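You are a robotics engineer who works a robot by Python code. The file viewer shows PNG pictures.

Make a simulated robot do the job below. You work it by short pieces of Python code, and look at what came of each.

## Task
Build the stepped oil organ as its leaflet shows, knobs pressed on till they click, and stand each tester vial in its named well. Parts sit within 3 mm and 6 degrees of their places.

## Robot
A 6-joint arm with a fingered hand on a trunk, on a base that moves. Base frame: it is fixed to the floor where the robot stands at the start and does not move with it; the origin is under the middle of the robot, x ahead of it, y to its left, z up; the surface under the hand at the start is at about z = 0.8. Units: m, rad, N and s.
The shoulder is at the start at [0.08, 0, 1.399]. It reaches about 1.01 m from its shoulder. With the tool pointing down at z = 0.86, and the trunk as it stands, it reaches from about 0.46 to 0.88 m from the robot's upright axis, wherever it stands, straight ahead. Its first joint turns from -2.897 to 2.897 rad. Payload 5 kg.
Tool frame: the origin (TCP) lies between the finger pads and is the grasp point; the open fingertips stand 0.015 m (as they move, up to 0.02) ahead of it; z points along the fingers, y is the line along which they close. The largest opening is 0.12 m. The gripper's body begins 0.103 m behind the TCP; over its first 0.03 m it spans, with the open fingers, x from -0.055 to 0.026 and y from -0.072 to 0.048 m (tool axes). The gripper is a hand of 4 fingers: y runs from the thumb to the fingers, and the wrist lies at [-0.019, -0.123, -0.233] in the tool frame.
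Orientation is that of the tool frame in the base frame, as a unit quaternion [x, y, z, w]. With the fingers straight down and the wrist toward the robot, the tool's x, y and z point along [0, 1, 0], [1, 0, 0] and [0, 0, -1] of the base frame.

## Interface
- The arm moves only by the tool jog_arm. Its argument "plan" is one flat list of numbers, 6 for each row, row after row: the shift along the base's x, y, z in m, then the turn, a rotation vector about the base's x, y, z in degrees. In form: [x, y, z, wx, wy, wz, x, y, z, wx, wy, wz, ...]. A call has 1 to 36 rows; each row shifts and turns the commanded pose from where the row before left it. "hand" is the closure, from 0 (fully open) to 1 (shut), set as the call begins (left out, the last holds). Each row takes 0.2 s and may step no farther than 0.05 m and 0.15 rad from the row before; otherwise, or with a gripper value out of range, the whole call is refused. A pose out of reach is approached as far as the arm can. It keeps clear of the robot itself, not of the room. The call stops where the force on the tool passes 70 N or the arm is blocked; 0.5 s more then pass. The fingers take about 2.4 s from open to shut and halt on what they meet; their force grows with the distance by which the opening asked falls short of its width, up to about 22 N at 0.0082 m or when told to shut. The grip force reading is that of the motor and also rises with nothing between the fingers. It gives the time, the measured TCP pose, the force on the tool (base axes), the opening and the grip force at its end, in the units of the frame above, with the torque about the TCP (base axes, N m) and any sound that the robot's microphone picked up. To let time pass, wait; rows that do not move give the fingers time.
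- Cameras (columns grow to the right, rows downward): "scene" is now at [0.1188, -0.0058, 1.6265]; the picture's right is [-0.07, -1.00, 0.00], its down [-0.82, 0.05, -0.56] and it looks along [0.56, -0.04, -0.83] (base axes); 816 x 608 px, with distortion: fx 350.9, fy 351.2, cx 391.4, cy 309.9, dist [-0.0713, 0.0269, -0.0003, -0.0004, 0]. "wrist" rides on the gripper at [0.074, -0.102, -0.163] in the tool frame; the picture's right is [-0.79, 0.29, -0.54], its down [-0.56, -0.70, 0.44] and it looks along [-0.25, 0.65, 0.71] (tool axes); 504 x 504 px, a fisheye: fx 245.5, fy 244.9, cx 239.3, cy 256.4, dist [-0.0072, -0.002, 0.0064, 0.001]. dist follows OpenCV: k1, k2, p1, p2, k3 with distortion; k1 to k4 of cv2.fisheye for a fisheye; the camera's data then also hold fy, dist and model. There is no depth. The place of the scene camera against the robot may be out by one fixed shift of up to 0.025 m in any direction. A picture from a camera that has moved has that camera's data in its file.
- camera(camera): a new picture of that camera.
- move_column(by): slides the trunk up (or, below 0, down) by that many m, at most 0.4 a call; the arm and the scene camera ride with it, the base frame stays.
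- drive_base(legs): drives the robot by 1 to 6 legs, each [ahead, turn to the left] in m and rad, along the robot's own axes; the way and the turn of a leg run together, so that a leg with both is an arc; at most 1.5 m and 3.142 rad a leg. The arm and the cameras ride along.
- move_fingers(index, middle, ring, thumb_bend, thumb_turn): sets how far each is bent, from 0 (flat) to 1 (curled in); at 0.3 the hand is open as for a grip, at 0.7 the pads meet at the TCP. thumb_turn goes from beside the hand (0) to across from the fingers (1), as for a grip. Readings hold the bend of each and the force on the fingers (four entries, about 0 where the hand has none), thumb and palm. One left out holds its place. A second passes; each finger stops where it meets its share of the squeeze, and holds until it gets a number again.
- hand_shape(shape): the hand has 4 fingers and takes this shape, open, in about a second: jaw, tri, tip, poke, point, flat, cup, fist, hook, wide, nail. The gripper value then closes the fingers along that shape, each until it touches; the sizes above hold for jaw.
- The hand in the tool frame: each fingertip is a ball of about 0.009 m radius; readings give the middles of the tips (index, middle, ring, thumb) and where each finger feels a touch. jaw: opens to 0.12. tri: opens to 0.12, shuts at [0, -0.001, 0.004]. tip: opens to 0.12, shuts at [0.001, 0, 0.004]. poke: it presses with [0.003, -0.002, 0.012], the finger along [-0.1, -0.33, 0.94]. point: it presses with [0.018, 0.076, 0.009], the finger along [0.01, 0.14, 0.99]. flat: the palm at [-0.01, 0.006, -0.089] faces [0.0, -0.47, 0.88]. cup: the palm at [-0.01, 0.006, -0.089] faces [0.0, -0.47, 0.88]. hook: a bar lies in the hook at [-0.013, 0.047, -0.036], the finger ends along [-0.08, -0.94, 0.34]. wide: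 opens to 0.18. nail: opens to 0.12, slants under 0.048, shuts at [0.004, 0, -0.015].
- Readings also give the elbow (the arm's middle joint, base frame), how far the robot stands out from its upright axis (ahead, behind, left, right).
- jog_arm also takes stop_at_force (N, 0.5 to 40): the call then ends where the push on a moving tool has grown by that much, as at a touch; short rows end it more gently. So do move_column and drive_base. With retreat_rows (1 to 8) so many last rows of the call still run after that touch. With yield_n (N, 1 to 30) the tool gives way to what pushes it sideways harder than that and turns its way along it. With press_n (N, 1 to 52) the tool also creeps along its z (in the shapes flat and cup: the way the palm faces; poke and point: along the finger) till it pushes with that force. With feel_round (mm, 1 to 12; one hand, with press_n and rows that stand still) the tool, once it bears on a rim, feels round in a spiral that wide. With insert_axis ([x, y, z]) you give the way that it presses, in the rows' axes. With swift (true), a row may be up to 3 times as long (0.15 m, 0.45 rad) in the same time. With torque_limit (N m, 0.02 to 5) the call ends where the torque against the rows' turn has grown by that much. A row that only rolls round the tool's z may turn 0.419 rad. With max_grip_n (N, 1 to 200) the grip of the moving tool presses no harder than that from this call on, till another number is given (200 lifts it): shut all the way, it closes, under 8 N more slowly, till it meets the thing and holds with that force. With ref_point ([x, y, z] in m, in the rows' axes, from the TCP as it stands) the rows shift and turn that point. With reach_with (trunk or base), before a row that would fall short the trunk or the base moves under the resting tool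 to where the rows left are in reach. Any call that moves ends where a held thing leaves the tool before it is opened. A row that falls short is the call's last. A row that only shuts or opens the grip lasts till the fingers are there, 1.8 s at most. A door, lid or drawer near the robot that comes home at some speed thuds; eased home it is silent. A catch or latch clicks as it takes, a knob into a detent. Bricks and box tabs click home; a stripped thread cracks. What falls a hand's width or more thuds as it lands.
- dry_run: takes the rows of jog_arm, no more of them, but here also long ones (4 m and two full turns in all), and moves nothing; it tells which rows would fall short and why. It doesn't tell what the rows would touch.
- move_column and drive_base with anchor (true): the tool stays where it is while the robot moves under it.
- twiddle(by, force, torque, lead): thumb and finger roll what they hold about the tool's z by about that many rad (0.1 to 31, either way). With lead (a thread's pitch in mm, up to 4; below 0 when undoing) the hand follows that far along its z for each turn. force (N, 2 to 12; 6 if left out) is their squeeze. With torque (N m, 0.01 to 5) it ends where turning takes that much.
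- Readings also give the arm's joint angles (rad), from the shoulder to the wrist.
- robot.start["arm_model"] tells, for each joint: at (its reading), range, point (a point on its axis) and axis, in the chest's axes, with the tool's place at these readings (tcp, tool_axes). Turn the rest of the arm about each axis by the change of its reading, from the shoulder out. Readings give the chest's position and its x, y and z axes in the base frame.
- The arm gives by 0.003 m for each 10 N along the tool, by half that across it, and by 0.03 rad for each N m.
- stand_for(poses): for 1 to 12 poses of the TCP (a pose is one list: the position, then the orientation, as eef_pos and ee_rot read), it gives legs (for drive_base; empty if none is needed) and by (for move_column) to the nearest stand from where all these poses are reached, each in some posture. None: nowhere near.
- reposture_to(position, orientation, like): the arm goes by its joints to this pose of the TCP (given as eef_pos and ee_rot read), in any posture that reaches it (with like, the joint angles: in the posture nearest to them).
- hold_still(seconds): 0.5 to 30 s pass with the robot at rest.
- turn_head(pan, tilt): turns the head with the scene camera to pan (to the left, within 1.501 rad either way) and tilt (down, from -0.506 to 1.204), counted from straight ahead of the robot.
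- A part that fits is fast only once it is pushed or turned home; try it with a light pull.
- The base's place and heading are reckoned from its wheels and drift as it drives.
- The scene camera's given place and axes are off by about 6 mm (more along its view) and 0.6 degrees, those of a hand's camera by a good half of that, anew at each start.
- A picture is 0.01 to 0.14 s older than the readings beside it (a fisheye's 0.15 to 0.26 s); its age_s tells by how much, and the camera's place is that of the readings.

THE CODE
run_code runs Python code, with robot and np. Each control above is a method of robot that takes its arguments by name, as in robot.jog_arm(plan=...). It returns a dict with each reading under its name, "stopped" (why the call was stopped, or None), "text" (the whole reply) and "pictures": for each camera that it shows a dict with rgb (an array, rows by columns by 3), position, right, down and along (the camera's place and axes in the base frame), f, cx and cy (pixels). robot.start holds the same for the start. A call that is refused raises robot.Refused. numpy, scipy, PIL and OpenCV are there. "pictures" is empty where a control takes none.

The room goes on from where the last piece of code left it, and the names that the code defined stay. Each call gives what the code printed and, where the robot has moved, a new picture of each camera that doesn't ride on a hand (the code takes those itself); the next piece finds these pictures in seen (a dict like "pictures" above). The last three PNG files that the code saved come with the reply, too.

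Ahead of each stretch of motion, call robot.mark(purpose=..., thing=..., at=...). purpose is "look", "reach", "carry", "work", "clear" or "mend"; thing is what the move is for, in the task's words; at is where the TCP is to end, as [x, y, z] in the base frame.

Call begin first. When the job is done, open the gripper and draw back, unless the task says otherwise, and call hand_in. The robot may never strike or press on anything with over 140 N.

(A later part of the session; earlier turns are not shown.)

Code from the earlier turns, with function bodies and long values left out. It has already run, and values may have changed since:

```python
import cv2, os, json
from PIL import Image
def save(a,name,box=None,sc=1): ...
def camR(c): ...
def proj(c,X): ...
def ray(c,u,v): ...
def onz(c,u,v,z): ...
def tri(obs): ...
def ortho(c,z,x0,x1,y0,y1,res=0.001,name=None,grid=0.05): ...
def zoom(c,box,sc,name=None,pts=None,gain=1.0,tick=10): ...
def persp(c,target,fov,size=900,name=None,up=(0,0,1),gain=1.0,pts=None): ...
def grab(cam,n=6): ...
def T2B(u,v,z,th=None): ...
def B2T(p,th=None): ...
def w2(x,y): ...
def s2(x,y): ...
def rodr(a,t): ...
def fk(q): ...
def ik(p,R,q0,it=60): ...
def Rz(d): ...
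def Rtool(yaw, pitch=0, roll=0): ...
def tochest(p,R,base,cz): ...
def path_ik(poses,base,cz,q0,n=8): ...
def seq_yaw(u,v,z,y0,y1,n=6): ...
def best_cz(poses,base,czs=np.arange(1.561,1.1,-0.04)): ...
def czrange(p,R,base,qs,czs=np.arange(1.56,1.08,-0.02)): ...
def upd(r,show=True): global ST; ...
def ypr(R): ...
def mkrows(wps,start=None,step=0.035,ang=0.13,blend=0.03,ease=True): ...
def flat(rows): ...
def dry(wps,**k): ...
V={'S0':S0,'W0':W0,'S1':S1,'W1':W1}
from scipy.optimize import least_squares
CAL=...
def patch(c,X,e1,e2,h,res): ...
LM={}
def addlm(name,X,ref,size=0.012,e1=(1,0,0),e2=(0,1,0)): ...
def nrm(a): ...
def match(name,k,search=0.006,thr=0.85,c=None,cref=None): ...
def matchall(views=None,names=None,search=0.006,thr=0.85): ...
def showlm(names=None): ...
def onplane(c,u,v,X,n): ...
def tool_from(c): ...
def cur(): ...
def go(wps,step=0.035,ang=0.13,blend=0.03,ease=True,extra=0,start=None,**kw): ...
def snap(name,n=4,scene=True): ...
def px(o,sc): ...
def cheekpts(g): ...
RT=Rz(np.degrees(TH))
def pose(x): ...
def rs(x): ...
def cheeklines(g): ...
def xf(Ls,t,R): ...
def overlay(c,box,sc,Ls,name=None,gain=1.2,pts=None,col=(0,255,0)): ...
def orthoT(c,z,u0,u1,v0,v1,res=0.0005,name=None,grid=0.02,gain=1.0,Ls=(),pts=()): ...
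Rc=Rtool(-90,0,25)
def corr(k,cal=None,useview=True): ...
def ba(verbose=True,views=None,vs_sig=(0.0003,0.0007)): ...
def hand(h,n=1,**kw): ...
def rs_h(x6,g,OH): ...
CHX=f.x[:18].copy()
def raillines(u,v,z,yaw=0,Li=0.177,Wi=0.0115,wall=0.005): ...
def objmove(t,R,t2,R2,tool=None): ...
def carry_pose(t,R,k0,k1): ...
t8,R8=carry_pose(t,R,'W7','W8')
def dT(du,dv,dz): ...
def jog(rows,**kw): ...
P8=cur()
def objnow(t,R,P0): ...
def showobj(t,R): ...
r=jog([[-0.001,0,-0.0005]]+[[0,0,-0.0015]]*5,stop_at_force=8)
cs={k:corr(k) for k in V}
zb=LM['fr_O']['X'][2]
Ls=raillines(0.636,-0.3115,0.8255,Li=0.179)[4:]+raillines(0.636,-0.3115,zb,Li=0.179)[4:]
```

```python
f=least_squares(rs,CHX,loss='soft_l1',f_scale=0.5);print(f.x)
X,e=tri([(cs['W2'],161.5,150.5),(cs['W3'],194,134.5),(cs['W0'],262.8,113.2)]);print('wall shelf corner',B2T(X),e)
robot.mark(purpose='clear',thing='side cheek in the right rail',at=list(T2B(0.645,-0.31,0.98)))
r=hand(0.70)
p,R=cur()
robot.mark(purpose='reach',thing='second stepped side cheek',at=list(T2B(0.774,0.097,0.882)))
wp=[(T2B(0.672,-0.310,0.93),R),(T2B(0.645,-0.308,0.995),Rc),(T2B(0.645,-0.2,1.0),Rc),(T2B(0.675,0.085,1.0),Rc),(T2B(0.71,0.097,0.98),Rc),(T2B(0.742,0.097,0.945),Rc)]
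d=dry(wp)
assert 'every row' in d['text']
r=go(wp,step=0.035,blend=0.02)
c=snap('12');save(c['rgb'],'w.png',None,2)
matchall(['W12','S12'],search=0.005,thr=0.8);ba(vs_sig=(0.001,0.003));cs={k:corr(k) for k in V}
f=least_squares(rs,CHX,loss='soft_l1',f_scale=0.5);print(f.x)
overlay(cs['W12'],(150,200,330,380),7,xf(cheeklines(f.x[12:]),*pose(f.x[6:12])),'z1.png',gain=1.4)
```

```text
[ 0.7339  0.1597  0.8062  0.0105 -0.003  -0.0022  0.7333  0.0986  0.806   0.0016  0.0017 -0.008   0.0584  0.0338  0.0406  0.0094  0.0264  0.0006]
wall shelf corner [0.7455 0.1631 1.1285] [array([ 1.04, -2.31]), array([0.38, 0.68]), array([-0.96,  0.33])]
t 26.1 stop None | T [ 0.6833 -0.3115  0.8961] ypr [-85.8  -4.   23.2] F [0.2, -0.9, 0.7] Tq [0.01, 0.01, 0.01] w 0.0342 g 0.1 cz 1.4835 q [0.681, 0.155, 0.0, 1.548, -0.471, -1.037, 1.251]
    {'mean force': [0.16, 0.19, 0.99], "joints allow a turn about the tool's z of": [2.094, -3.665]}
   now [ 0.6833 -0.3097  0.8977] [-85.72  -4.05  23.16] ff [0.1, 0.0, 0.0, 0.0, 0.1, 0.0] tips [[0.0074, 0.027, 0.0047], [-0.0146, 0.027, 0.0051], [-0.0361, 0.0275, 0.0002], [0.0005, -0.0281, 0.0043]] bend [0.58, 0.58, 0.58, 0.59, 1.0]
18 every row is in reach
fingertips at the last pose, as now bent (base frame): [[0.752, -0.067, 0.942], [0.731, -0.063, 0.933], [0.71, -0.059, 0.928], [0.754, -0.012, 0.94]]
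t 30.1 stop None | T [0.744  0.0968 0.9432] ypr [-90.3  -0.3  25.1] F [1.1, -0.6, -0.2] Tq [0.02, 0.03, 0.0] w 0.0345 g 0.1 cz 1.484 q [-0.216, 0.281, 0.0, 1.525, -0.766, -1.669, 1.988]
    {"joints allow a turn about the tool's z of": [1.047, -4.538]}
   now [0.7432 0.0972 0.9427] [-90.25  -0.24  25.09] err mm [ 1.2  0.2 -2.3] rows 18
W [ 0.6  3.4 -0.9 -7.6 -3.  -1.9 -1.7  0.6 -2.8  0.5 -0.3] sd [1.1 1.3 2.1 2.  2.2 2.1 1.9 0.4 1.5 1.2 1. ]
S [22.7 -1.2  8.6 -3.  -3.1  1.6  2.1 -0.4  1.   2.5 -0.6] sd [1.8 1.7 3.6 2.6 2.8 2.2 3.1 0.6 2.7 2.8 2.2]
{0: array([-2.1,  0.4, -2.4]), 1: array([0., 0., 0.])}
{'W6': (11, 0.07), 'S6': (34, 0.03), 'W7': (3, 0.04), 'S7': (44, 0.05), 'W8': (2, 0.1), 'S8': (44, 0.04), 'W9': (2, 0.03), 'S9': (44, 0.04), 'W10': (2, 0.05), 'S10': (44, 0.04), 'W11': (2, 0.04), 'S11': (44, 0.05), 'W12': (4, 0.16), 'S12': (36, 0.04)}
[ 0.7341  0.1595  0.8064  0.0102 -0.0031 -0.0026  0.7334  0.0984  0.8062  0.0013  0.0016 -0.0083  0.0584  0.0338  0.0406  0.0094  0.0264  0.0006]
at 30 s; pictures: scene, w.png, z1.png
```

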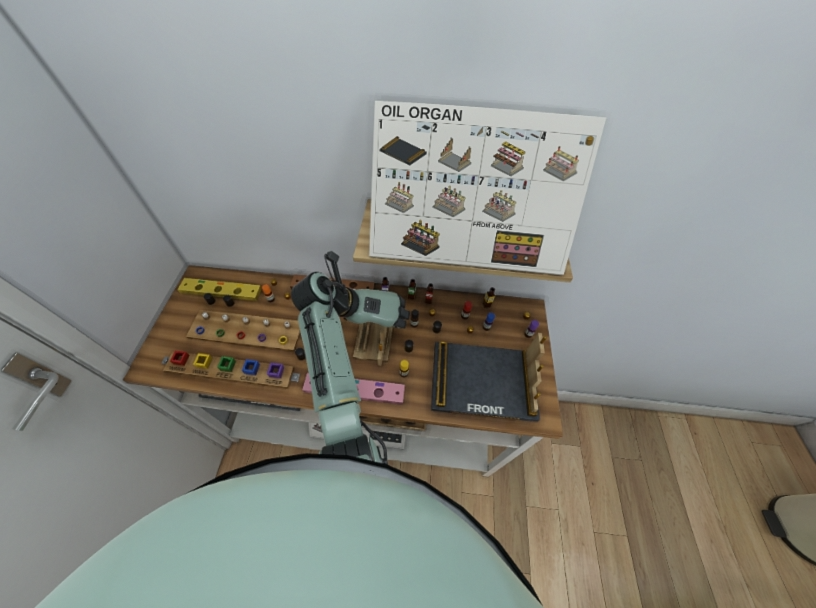

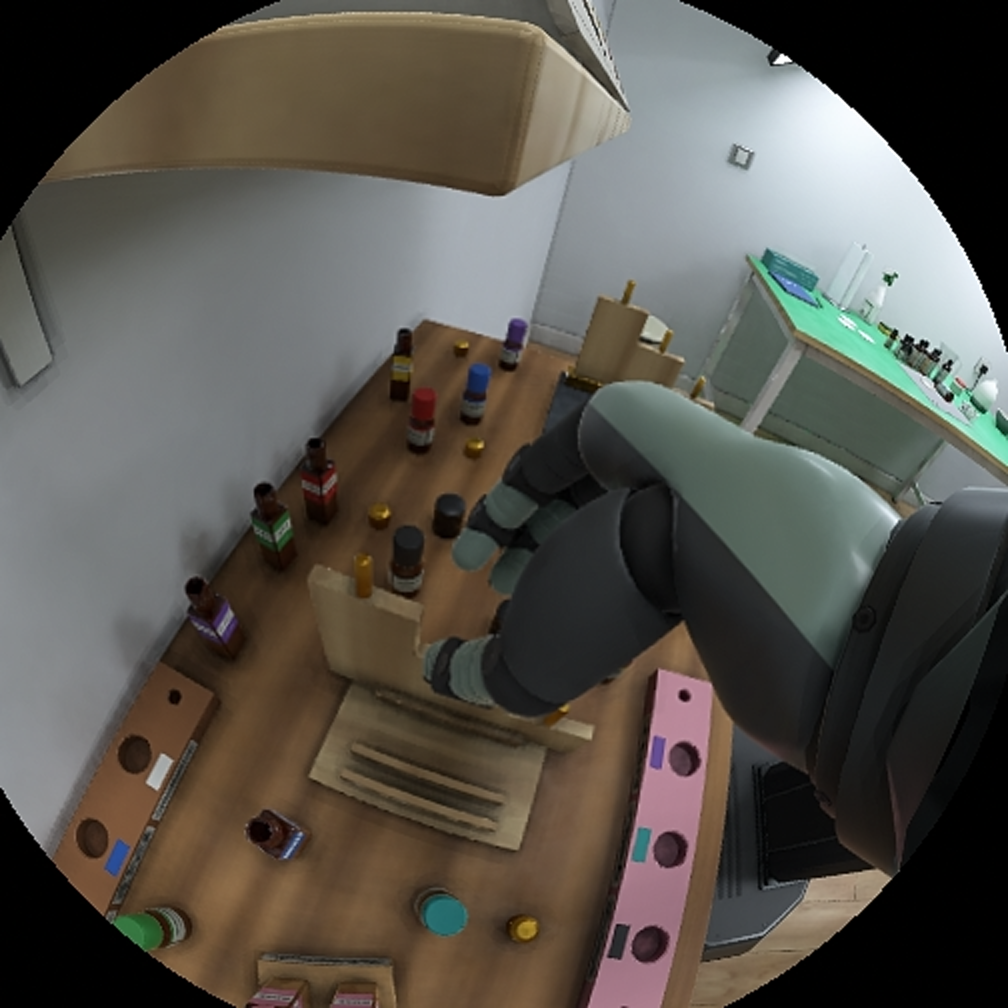

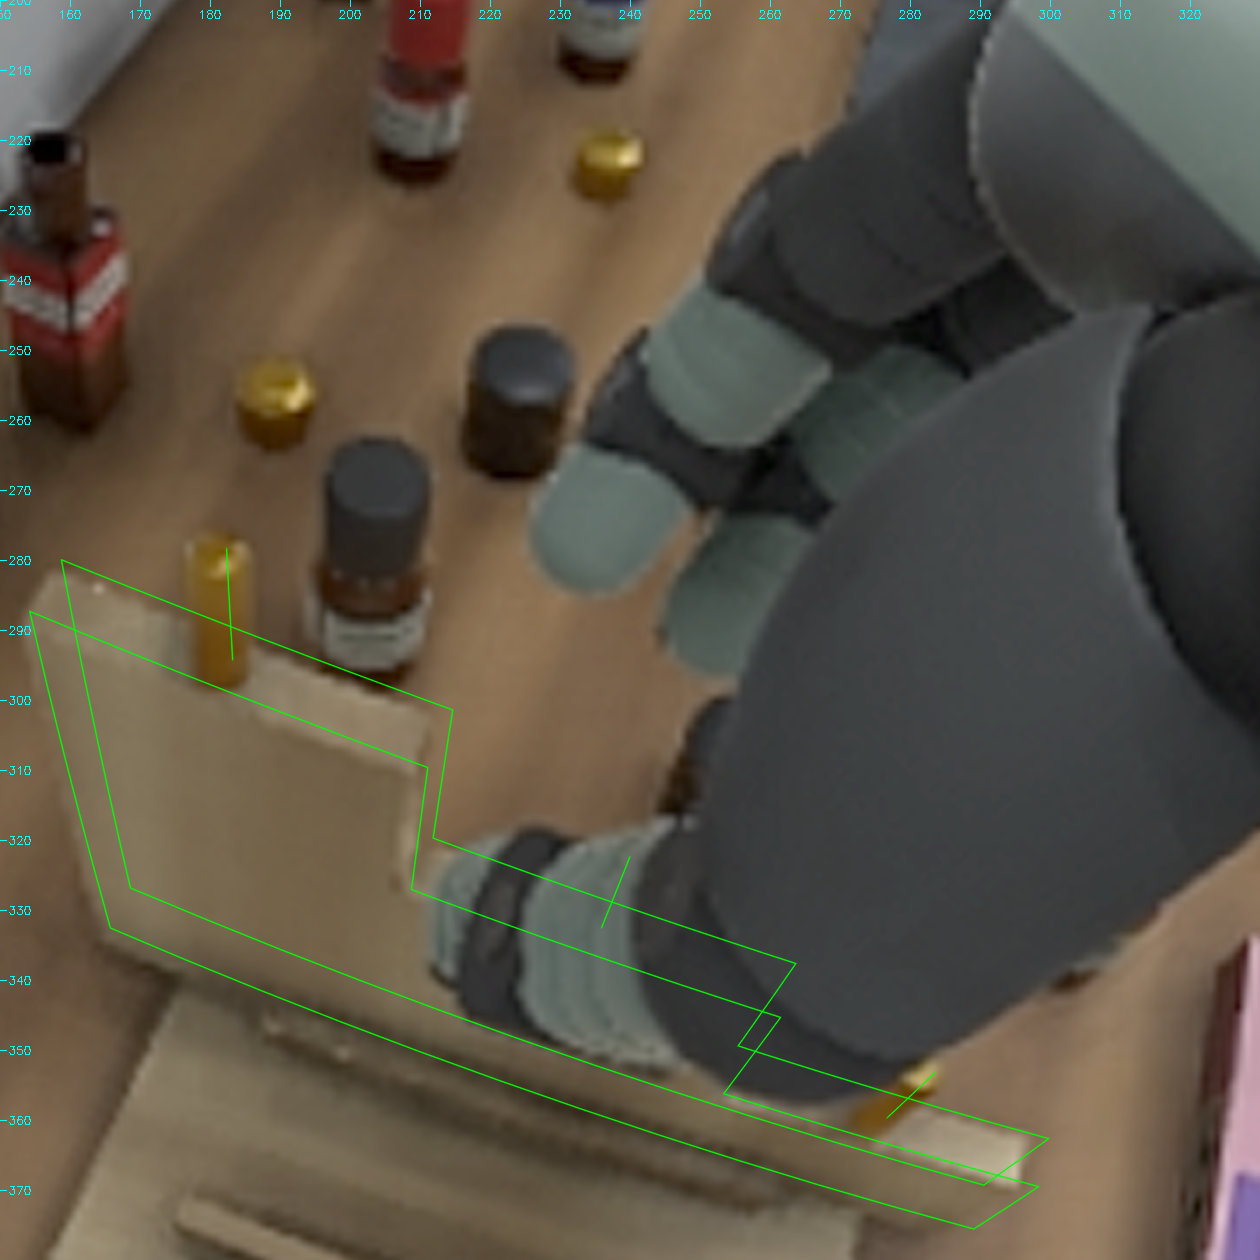

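```python
r=go([(T2B(0.775,0.0975,0.883),Rc)],step=0.022)
print(r['finger forces'])
c=snap('13')
r=hand(1.0,n=6)
c=snap('14')
zoom(V['W14'],(170,170,380,400),5,'z1.png',gain=1.4)
cs={k:corr(k) for k in V}
ims=[]
for n in ['pk_h2','pk_l3','pk_w3','pk_l2','pk_w2','pk_l1','pk_w1','br_w3','br_l3','br_w2']:
    L=LM[n];ims.append(np.vstack([patch(cs[k],L['X'],L['e1'],L['e2'],50,0.0005)[0] for k in('W2','W12','W13')]))
Image.fromarray(np.hstack(ims).astype(np.uint8)).save('z2.png')
```

```text
t 31.5 stop None | T [0.7737 0.0968 0.8815] ypr [-89.6   0.2  25. ] F [-0.7, -0.3, -0.5] Tq [0.02, 0.0, 0.02] w 0.0345 g 0.0 cz 1.484 q [-0.188, 0.346, 0.0, 1.257, -0.752, -1.492, 2.103]
    {"joints allow a turn about the tool's z of": [1.222, -1.396]}
   now [0.7738 0.0968 0.8825] [-89.81   0.1   24.96] err mm [-1.2 -0.7 -0.5] rows 5
[0.1, 0.0, 0.0, 0.0, 0.0, 0.1]
t 33.8 stop None | T [0.7737 0.0966 0.882 ] ypr [-89.6  -0.   25.2] F [0.0, -0.8, 1.5] Tq [-0.06, -0.03, 0.09] w 0.0003 g 21.2 cz 1.484 q [-0.188, 0.344, 0.0, 1.26, -0.754, -1.491, 2.1]
    {'mean force': [-0.15, -0.13, 0.49], 'touch': [[0.0073, 0.0021, 0.0037], [-0.0154, 0.0028, 0.004], [-0.036, 0.0006, 0.0013], [0.0001, -0.0076, 0.0042]], "joints allow a turn about the tool's z of": [1.222, -1.396]}
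   now [0.7727 0.0955 0.8836] [-89.59  -0.    25.01] ff [14.3, 4.8, 4.2, 0.0, 22.6, 0.1] tips [[0.0065, 0.008, 0.0054], [-0.0149, 0.0088, 0.0042], [-0.0362, 0.0077, 0.001], [0.0, -0.0152, 0.0037]] bend [0.7, 0.7, 0.7, 0.68, 1.0]
at 34 s; pictures: scene, z1.png, z2.png
```

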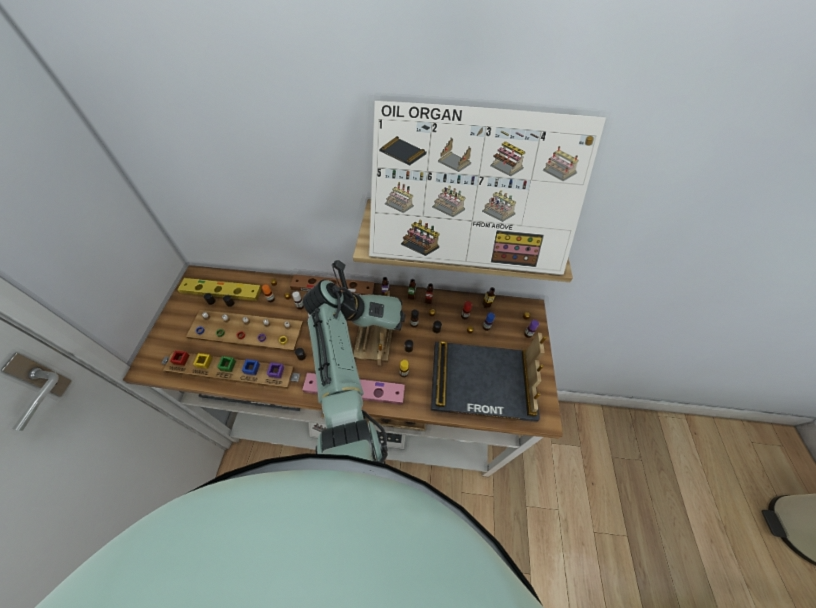

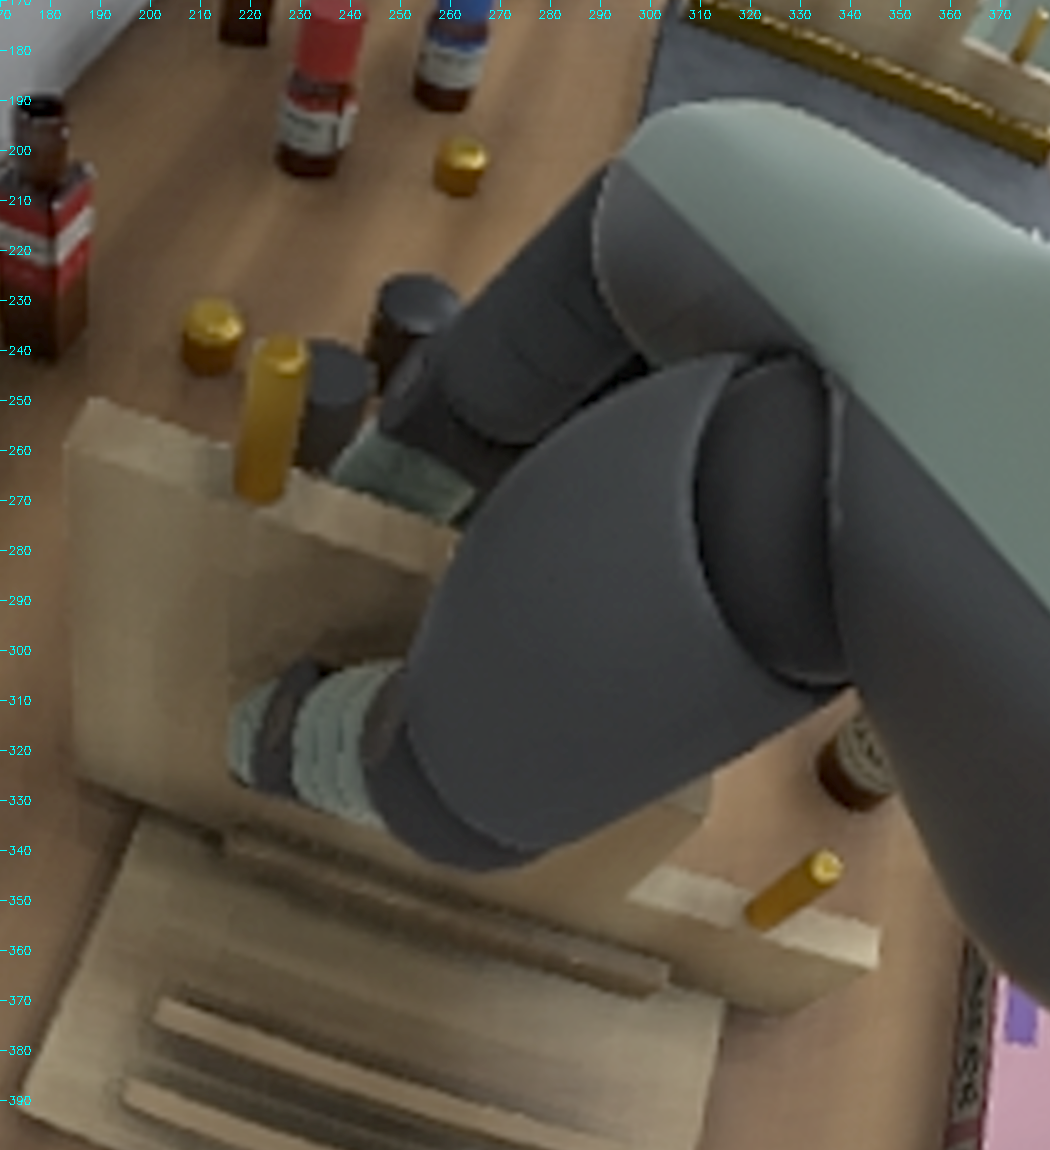

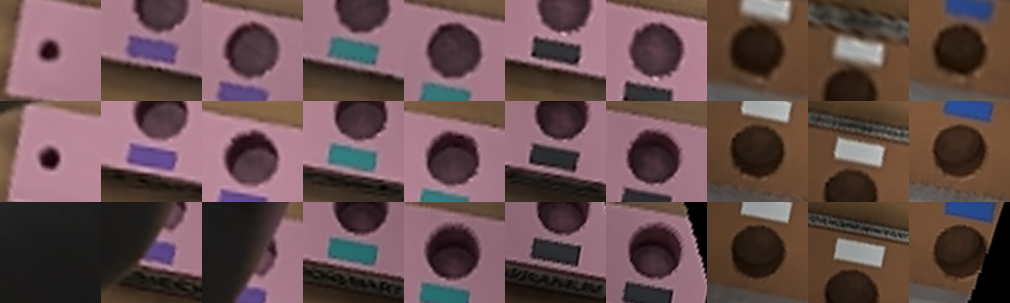

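```python
robot.mark(purpose='carry',thing='second stepped side cheek to the left rail',at=list(T2B(0.675,-0.074,0.894)))
p,R=cur();pt=B2T(p)
rows1=np.array([[0,0,0.004,0,0,0],[0,0,0.009,0,0,0],[0,0,0.012,0,0,0]])
st=(p+np.array([0,0,0.025]),R)
wp=[(T2B(0.755,pt[1],0.935),Rc),(T2B(0.69,pt[1]-0.003,0.968),Rc),(T2B(0.675,-0.03,0.968),Rc),(T2B(0.674,-0.0755,0.945),Rc),(T2B(0.674,-0.0755,0.923),Rc)]
rows=np.vstack([rows1,mkrows(wp,start=st,step=0.026,blend=0.015)])
print(robot.dry_run(plan=flat(rows))['text'])
r=upd(robot.jog_arm(plan=flat(rows)));print(r['finger forces'],B2T(cur()[0]))
c=snap('15')
def circ(c,X,rad,n=np.array([0,0,1.]),search=0.003,pol=None,nang=48,res=0.0002,ret=False,fixr=False):
    e1=np.cross(n,[0,1,0.]);e1/=np.linalg.norm(e1);e2=np.cross(n,e1);X=np.array(X,float);X0=X.copy()
    img=c['rgb'].astype(np.float32);H,Wd=img.shape[:2]
    for it,srch in enumerate((search,min(search,0.002),0.0012)):
        an=np.arange(nang)*2*np.pi/nang;D=np.cos(an)[:,None]*e1+np.sin(an)[:,None]*e2
        rr=np.arange(max(rad-srch-0.001,0.0003),rad+srch+0.001,res)
        uv=proj(c,X+D[:,None,:]*rr[None,:,None]).astype(np.float32)
        if uv.min()<1 or uv[...,0].max()>Wd-2 or uv[...,1].max()>H-2: return None
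        pr=cv2.remap(img,uv[...,0],uv[...,1],cv2.INTER_CUBIC).sum(-1)
        from scipy.ndimage import gaussian_filter1d
        g=gaussian_filter1d(pr,0.0004/res,axis=1,order=1,mode='nearest');g=np.abs(g) if pol is None else g*pol
        g[:,:3]=0;g[:,-3:]=0
        j=g.argmax(1);w=g.max(1);pts=D*rr[j][:,None];p2=np.c_[pts@e1,pts@e2];ww=np.clip(w/np.median(w),0,1)
        f=least_squares(lambda x:np.r_[ww*(np.linalg.norm(p2-x[:2],axis=1)-x[2]),(30 if fixr else 0.3)*(x[2]-rad)]*1000,[0,0,rad],loss='cauchy',f_scale=0.3)
        X=X+f.x[0]*e1+f.x[1]*e2
    inl=np.mean(np.abs(np.linalg.norm(p2-f.x[:2],axis=1)-f.x[2])<0.0005)
    return X,f.x[2],inl,float(np.median(w))
cs={k:corr(k) for k in V}
for k in ('W2','W12','W13','S7','W3'):
    for n,rad in (('pk_w1',0.013),('pk_w2',0.013),('pk_h1',0.005),('pk_h2',0.005),('br_w2',0.013),('br_w3',0.013)):
        o=circ(cs[k],LM[n]['X'],rad,pol=1)
        if o: print(k,n,(B2T(o[0]-LM[n]['X'])*1000).round(1),round(o[1]*1000,1),round(o[2],2),round(o[3],1))
zoom(V['W15'],(170,230,270,360),10,'z1.png',gain=1.5)
zoom(V['W15'],(265,310,360,400),12,'z2.png',gain=1.5)
zoom(V['S15'],(405,320,475,420),11,'z3.png',gain=1.5)
```

```text
every row is in reach
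fingertips at the last pose, as now bent (base frame): [[0.657, -0.204, 0.922], [0.637, -0.201, 0.913], [0.618, -0.197, 0.907], [0.655, -0.18, 0.92]]
t 37.4 stop None | T [ 0.6766 -0.0735  0.9213] ypr [-90.1   0.1  24.9] F [-0.1, -1.2, -1.5] Tq [0.0, -0.01, 0.01] w 0.0 g 21.7 cz 1.484 q [0.141, 0.016, 0.0, 1.81, -0.667, -1.45, 1.714]
    {'touch': [[0.0083, 0.0034, 0.0056], [-0.0143, 0.0003, 0.0051], [-0.036, 0.0006, -0.0004], [0.0, -0.0079, 0.0036]], "joints allow a turn about the tool's z of": [1.047, -3.84]}
[15.4, 4.2, 2.6, 0.0, 22.1, 0.0] [ 0.6761 -0.0749  0.9224]
W2 pk_w1 [-0.1 -0.1  0. ] 13.3 0.83 26.1
W2 pk_w2 [ 0.3 -0.   0. ] 13.5 0.85 24.0
W2 pk_h1 [-0.2 -0.4  0. ] 5.0 0.9 33.3
W2 pk_h2 [ 0.4 -0.2  0. ] 4.7 0.73 24.2
W2 br_w2 [-0.2  0.1  0. ] 12.8 0.79 11.9
W2 br_w3 [-0.4 -0.2  0. ] 13.2 0.71 9.9
W12 pk_w1 [ 3.6 -0.7  0. ] 13.0 0.83 28.9
W12 pk_w2 [ 3.9 -0.2  0. ] 13.2 0.75 27.4
W12 pk_h2 [3.5 0.2 0. ] 5.1 0.85 29.9
W12 br_w2 [-0.3 -0.1  0. ] 13.1 0.96 17.9
W12 br_w3 [-0.2  0.1  0. ] 13.3 0.9 14.9
W13 pk_w1 [ 0.1 -0.7  0. ] 13.1 0.83 26.2
W13 pk_w2 [ 0.5 -0.7  0. ] 13.2 0.81 23.0
W13 pk_h2 [-0.8 -3.   0. ] 4.6 0.52 0.2
W13 br_w2 [-0.6  0.3  0. ] 13.2 0.83 18.9
W13 br_w3 [-0.4  0.1  0. ] 13.2 0.88 15.3
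S7 pk_w1 [-0.3 -0.1  0. ] 13.1 0.69 12.8
S7 pk_w2 [ 0.2 -0.4  0. ] 13.3 0.69 12.4
S7 pk_h1 [-0.2 -0.1  0. ] 4.6 0.9 14.6
S7 pk_h2 [0.1 0.1 0. ] 4.4 0.9 13.7
S7 br_w2 [0.1 0.3 0. ] 13.0 0.54 5.1
S7 br_w3 [-1.4 -1.1  0. ] 13.2 0.58 5.9
W3 pk_w1 [ 0.  -0.3  0. ] 13.6 0.85 23.3
W3 pk_w2 [ 0.4 -0.4  0. ] 13.4 0.9 22.9
W3 pk_h1 [-0.3 -0.4  0. ] 5.2 0.96 30.9
W3 pk_h2 [-1.1 -0.5  0. ] 4.2 0.46 0.2
W3 br_w2 [-0.1  0.3  0. ] 13.2 0.9 14.1
W3 br_w3 [0.2 0.1 0. ] 13.2 0.85 10.2
at 37 s; pictures: scene, z1.png, z2.png, z3.png
```

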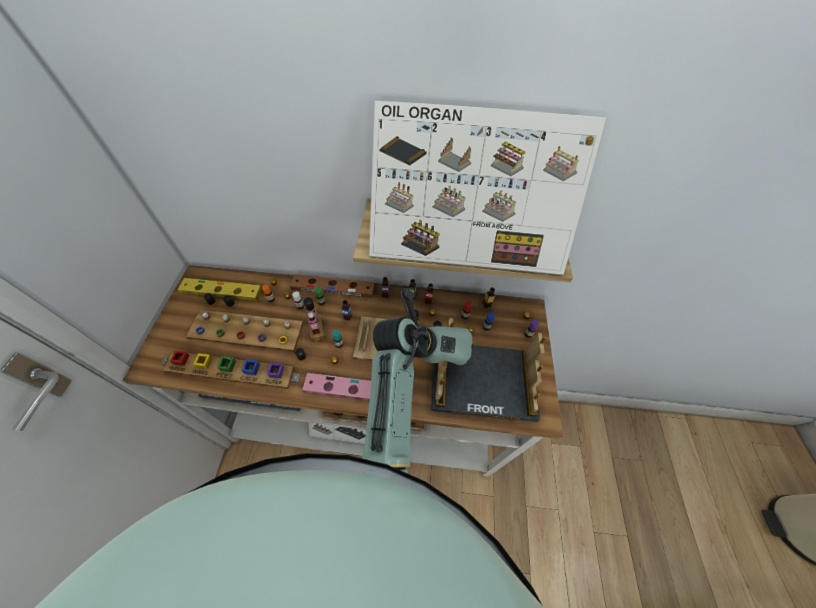

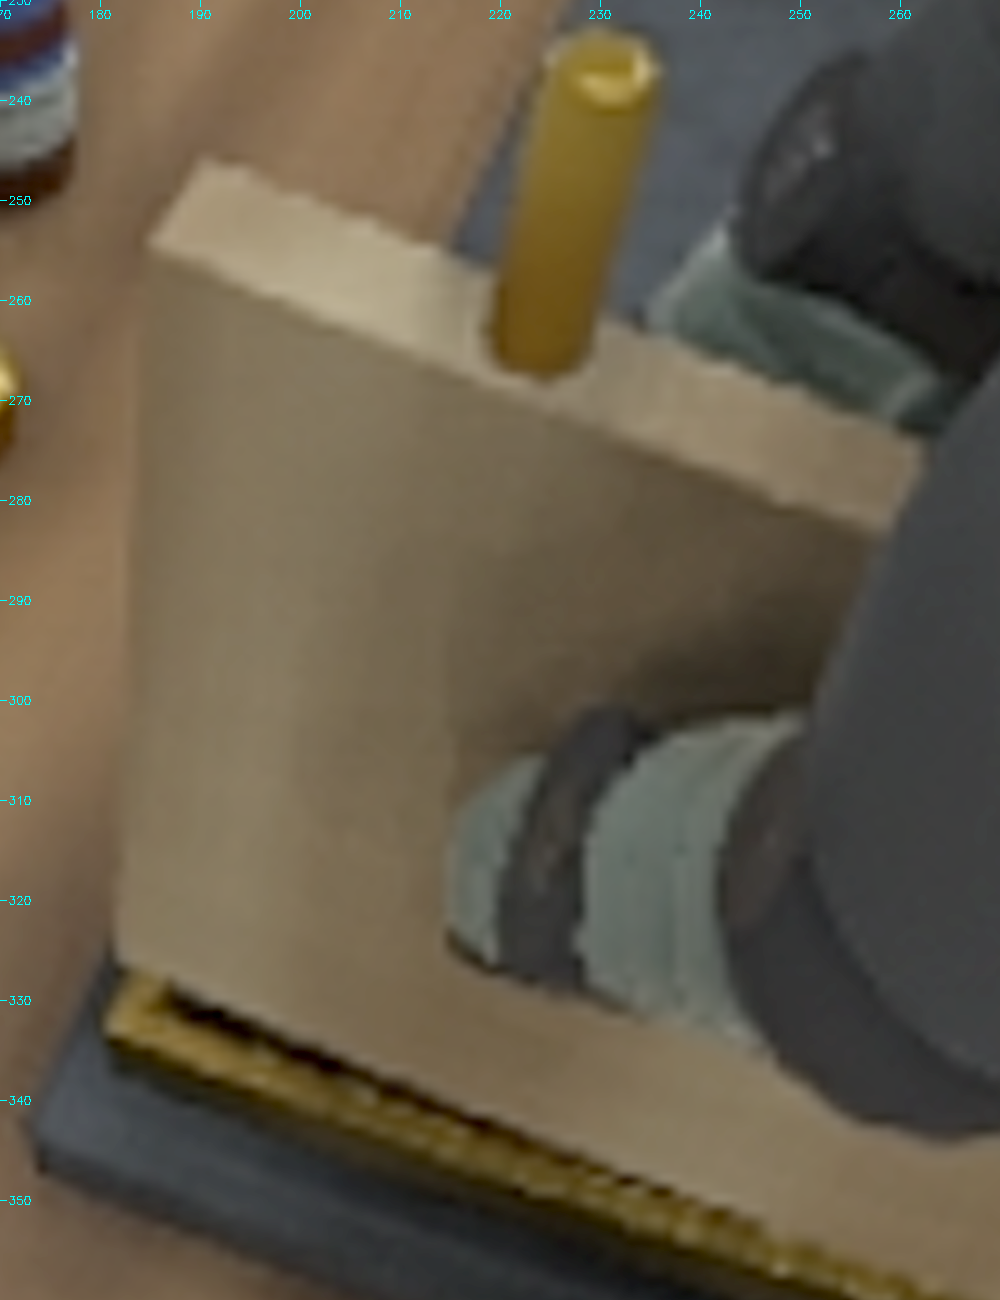

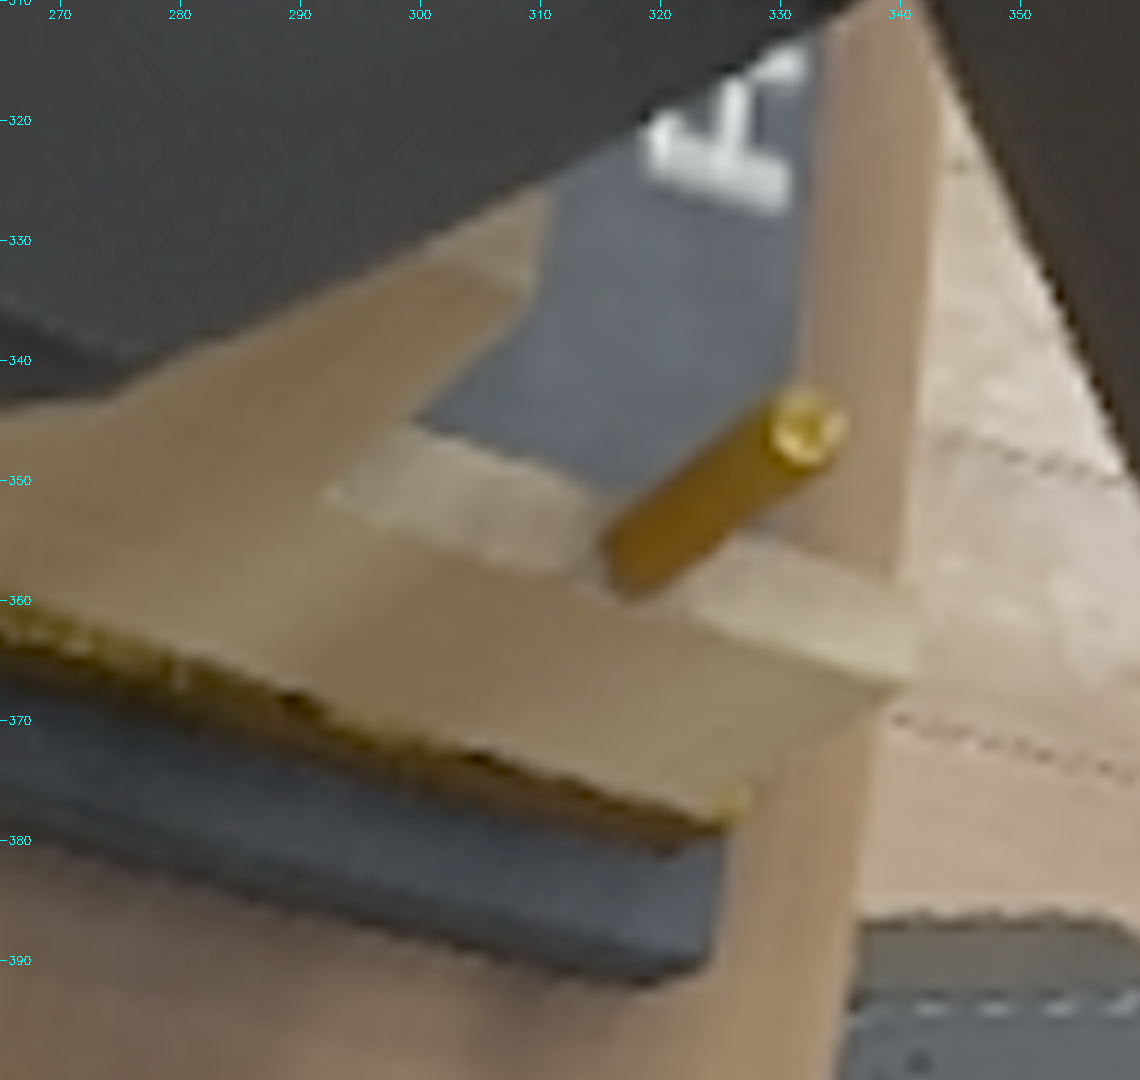

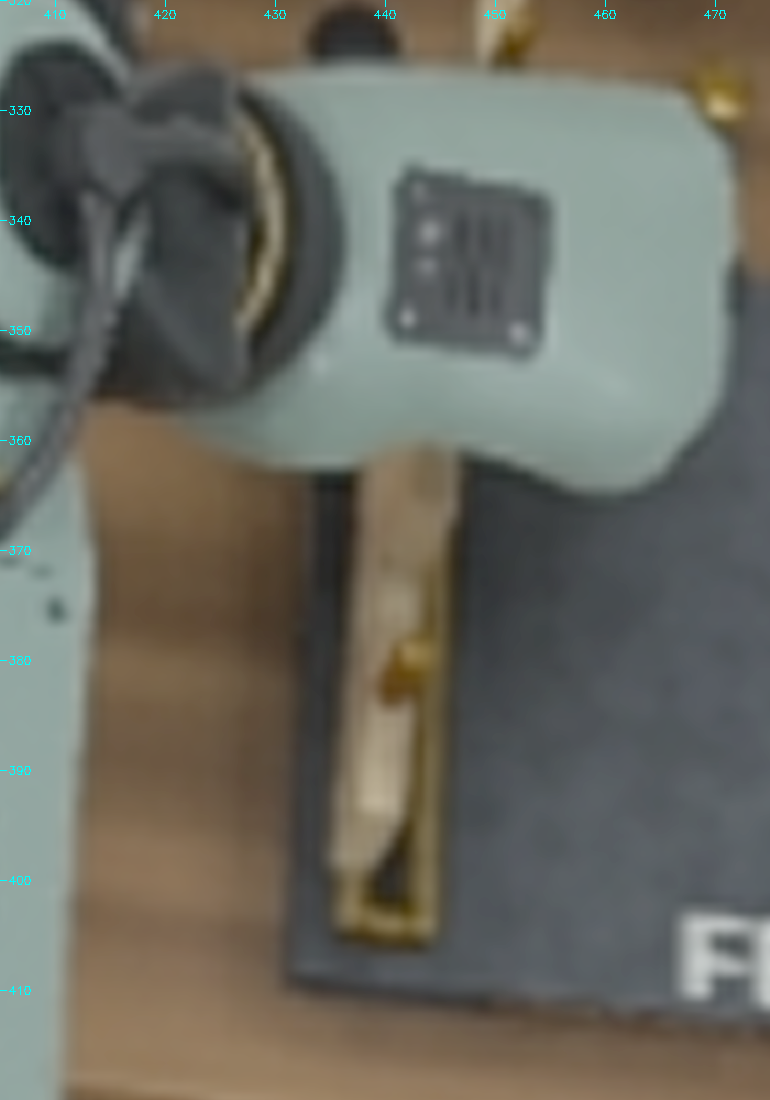

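```python
# circle landmarks get a view-independent detector
for n in LM:
    if n[:4] in('pk_w','br_w','ye_w'): LM[n]['rad']=0.0132
    if n[:4] in('pk_h','br_h','ye_h'): LM[n]['rad']=0.005
_match0=match
def match(name,k,search=0.006,thr=0.85,c=None,cref=None):
    L=LM[name];c=c or corr(k)
    if 'rad' in L and k[0]=='W':
        if np.dot(L['X']-c['position'],c['along'])<0.02: return None
        u0=proj(c,L['X'])
        if np.hypot(u0[0]-252,u0[1]-252)>268: return None
        o=circ(c,L['X'],L['rad'],pol=1,search=min(search,0.004))
        if o is None or o[2]<0.7 or o[3]<8 or abs(o[1]-L['rad'])>0.0007: return None
        return proj(c,o[0]),o[2]
    return _match0(name,k,search,thr,c,cref)
for n in LM:
    if 'rad' in LM[n]:
        m=match(n,LM[n]['ref'])
        if m: LM[n]['obs'][LM[n]['ref']]=m[0]
matchall(search=0.005,thr=0.8);ba(False,vs_sig=(0.001,0.003));matchall(search=0.003,thr=0.8);ba(vs_sig=(0.001,0.003))
for k in V:
    if k[0]=='W': print(k,(CAL['view'].get(k,np.zeros(6))*1000).round(1))
showlm(['pk_h1','pk_h2','br_h1','br_w2','fr_O','railR_f','railL_f','railL_b'])
cs={k:corr(k) for k in V}
a=px((170,230),10);b=px((265,310),12);s7=px((405,320),11)
OH={'W15':dict(t3bl=a(148,240),t3br=a(205,157),p3b=a(542,338),p3t=a(605,66),b0bl=a(113,962),t2fl=b(533,300),t1bl=b(325,497),p1b=b(633,560),p1t=b(806,425),t1fl=b(912,685),b0fl=b(710,826)),
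'S15':dict(p1t=s7(416,653),p1b=s7(394,690),t1fl=s7(357,815),t1fr=s7(403,818),b0fl=s7(331,870),b0fr=s7(375,872))}
CG=np.array([0.0588,0.0369,0.04,0.0094,0.0274,0.0003])
f=least_squares(lambda x:rs_h(x,CG,{'W15':OH['W15']}),[0.637,-0.07,0.84,0,0,0]);HX=f.x;print(HX[:3],np.degrees(HX[3:]),rs_h(HX,CG,OH).round(1))
print('rail corners',B2T(onz(cs['W15'],*a(104,1035),0.8255)),B2T(onz(cs['W15'],*b(742,822),0.8255)),B2T(onz(cs['W15'],*b(665,857),0.812)))
Ls=xf(cheeklines(CG),*pose(HX))+raillines(0.635,-0.0737,0.8255,Li=0.179)+raillines(0.635,-0.0737,0.812,Li=0.179)[4:]
overlay(cs['W15'],(170,230,355,400),7,Ls,'z1.png',gain=1.5)
overlay(cs['S15'],(420,355,470,415),16,Ls,'z2.png',gain=1.5)
```

```text
W [ 0.7  2.8 -0.5 -8.5 -3.2 -0.9 -1.7  0.9 -3.4 -0.1 -0.9] sd [1.1 1.3 2.1 2.  2.1 2.  1.9 0.5 1.5 1.2 1. ]
S [22.3 -2.1  9.2 -3.9 -3.2  2.   1.8  0.1 -0.1  2.5 -1.4] sd [1.8 1.7 3.6 2.5 2.8 2.  3.1 0.6 2.8 2.8 2.2]
{0: array([-1.9,  0.4, -2.1]), 1: array([0., 0., 0.])}
{'W9': (2, 0.02), 'S9': (44, 0.04), 'W10': (2, 0.06), 'S10': (44, 0.03), 'W11': (2, 0.04), 'S11': (44, 0.04), 'W12': (10, 0.13), 'S12': (36, 0.04), 'W13': (7, 0.14), 'S13': (41, 0.04), 'W14': (7, 0.11), 'S14': (41, 0.03), 'W15': (2, 0.06), 'S15': (43, 0.04)}
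W0 [0.1 0.9 0.  1.7 1.1 1.4]
W1 [ 0.5 -2.2  3.8 -2.6 -1.1 -2.4]
W2 [-0.6  0.8 -0.3  1.5 -3.3 -0.1]
W3 [-0.7  0.9  0.5  4.8  0.6 -5.8]
W4 [ 0.5 -1.  -0.7 -1.1  1.5  1.7]
W5 [ 0.2 -1.1 -0.4 -1.5 -0.2  3.4]
W6 [-0.7  0.9  1.1  0.1 -1.5  1.5]
W7 [ 0.4  0.2 -0.4 -1.3  0.9 -0.9]
W8 [ 0.1 -0.1 -0.2 -0.   0.6  0. ]
W9 [-0.9 -0.1  0.4  0.9 -1.9  1.7]
W10 [ 0.   0.   0.2  0.2 -0.2 -0.2]
W11 [ 0.1 -0.3  0.5  1.4 -0.2 -0.4]
W12 [ 2.  -1.3 -1.9 -2.3  4.7 -1.1]
W13 [ 0.   0.2  0.3 -0.2  0.   1.4]
W14 [-0.9  0.9  0.2 -0.9 -1.6  3.1]
W15 [ 0.3 -0.1 -0.3 -0.4  0.8 -0.6]
pk_h1 [0.5706 0.2774 0.8109] [1.1 1.1 2.4] 16 max 0.15 W1
pk_h2 [0.5685 0.041  0.8089] [1.  1.  2.5] 18 max 0.35 W12
br_h1 [0.9116 0.4095 0.8104] [3.6 1.8 4.6] 12 max 0.14 S1
br_w2 [0.9153 0.2909 0.8116] [1.4 1.2 2.6] 17 max 0.18 S1
fr_O [ 0.5507 -0.1888  0.8121] [1.  1.1 2.6] 19 max 0.14 W2
railR_f [ 0.544  -0.3105  0.8265] [1.7 2.1 4.6] 7 max 0.08 S2
railL_f [ 0.5437 -0.0739  0.8276] [1.  1.1 2.6] 17 max 0.18 S1
railL_b [ 0.7296 -0.0753  0.8198] [2.6 1.3 4.9] 15 max 0.28 S0
[ 0.6391 -0.067   0.8403] [ 5.308  -1.6902 -1.8873] [ 0.4 -0.3  0.2  0.3 -0.6  0.2  0.1 -0.2 -0.4 -0.2  0.2 -0.2 -0.1  0.8  0.2 -0.3 -0.8  0.2  0.4  0.4  0.3 -0.8  0.4  0.1  0.1  0.6  0.7  0.2  0.2  0.6  0.2
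 -0.2 -0.2  0.3]
rail corners [ 0.7278 -0.0627  0.8255] [ 0.5418 -0.0637  0.8255] [ 0.5438 -0.0624  0.812 ]
at 37 s; pictures: z1.png, z2.png
```

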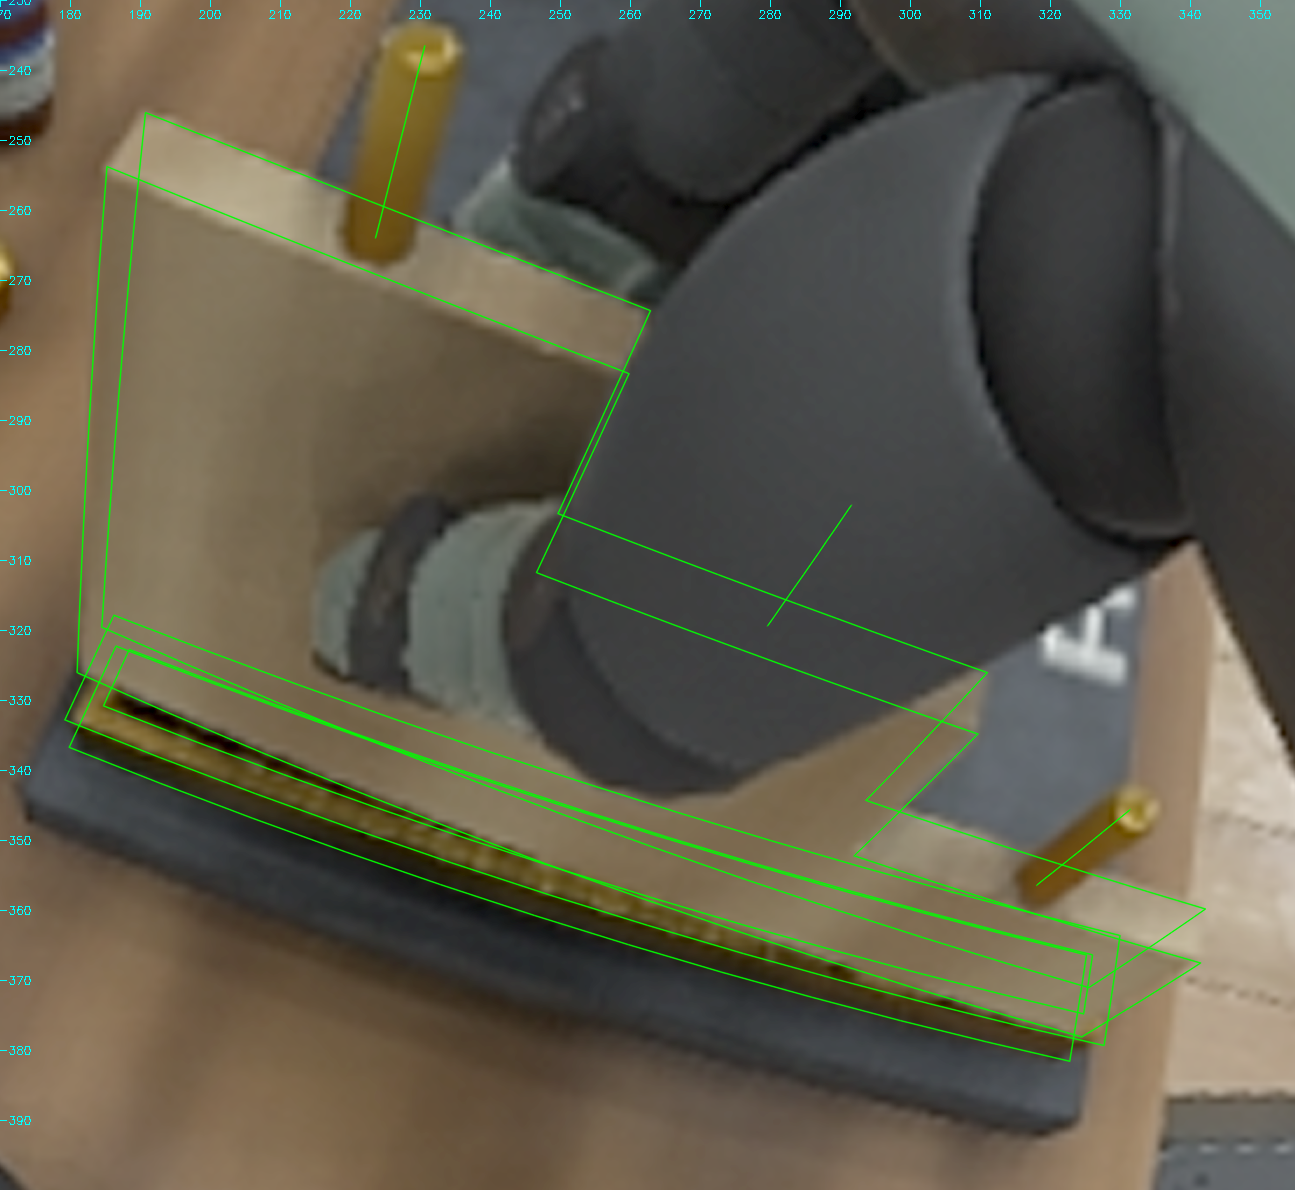

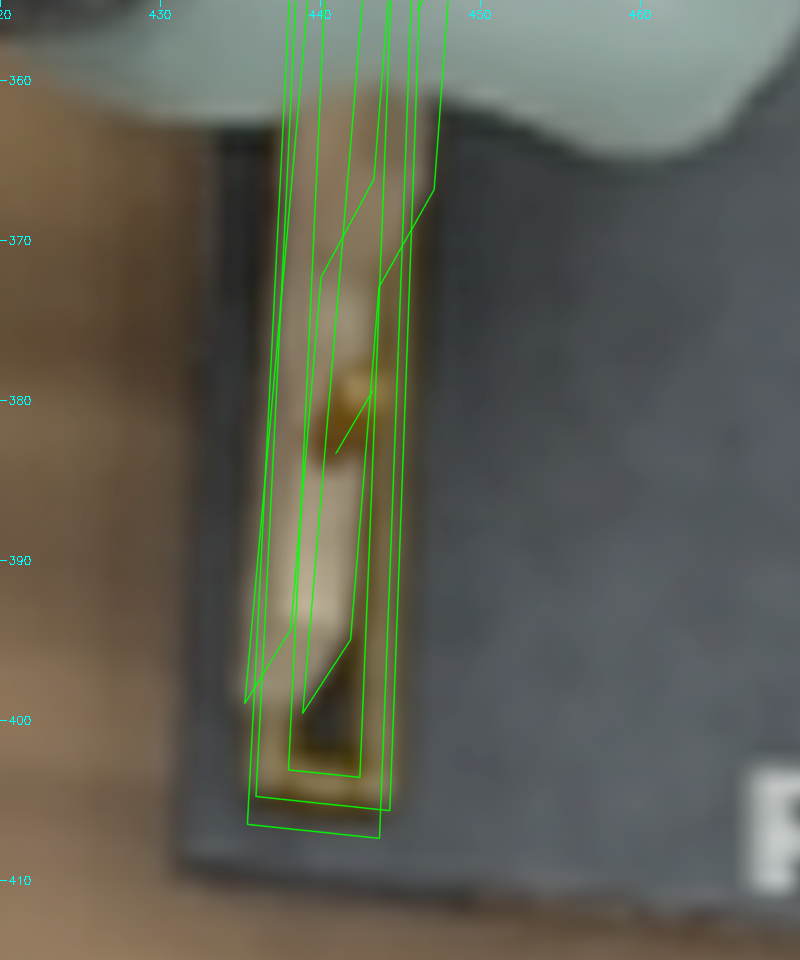

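```python
t,R=pose(HX)
tg=objmove(t,R,T2B(0.6349,-0.0738,0.8305),RT)
r=go([tg],step=0.006,ang=0.03)
c=snap('16');matchall(['W16','S16'],search=0.004,thr=0.8);ba(False,vs_sig=(0.001,0.003))
cs={k:corr(k) for k in V}
t8,R8=carry_pose(t,R,'W15','W16');showobj(t8,R8);P8=cur()
Ls=xf(cheeklines(CG),t8,R8)+raillines(0.635,-0.0737,0.8255,Li=0.177)
overlay(cs['W16'],(170,230,355,400),7,Ls,'z1.png',gain=1.5)
overlay(cs['S16'],(420,355,470,415),16,[],'z2.png',gain=1.5)
zoom(cs['W16'],(170,290,355,400),8,'z3.png',gain=1.6)
```

```text
t 38.9 stop None | T [ 0.6745 -0.0717  0.9122] ypr [-86.3  -5.2  23.2] F [0.5, 0.8, -1.4] Tq [-0.04, -0.02, 0.0] w 0.0 g 22.0 cz 1.484 q [0.098, 0.012, 0.0, 1.765, -0.752, -1.436, 1.719]
    {'touch': [[0.0082, 0.0024, 0.0062], [-0.0142, 0.0001, 0.0052], [-0.036, -0.0003, -0.0004], [-0.0015, -0.0076, 0.0038]], "joints allow a turn about the tool's z of": [1.222, -3.84]}
   now [ 0.6724 -0.072   0.9129] [-86.28  -5.23  23.06] err mm [-2.1  0.9  1.1] rows 5
obj [ 0.6344 -0.0714  0.8307] [ 0.38 -0.11 -0.26]
at 39 s; pictures: scene, z1.png, z2.png, z3.png
```

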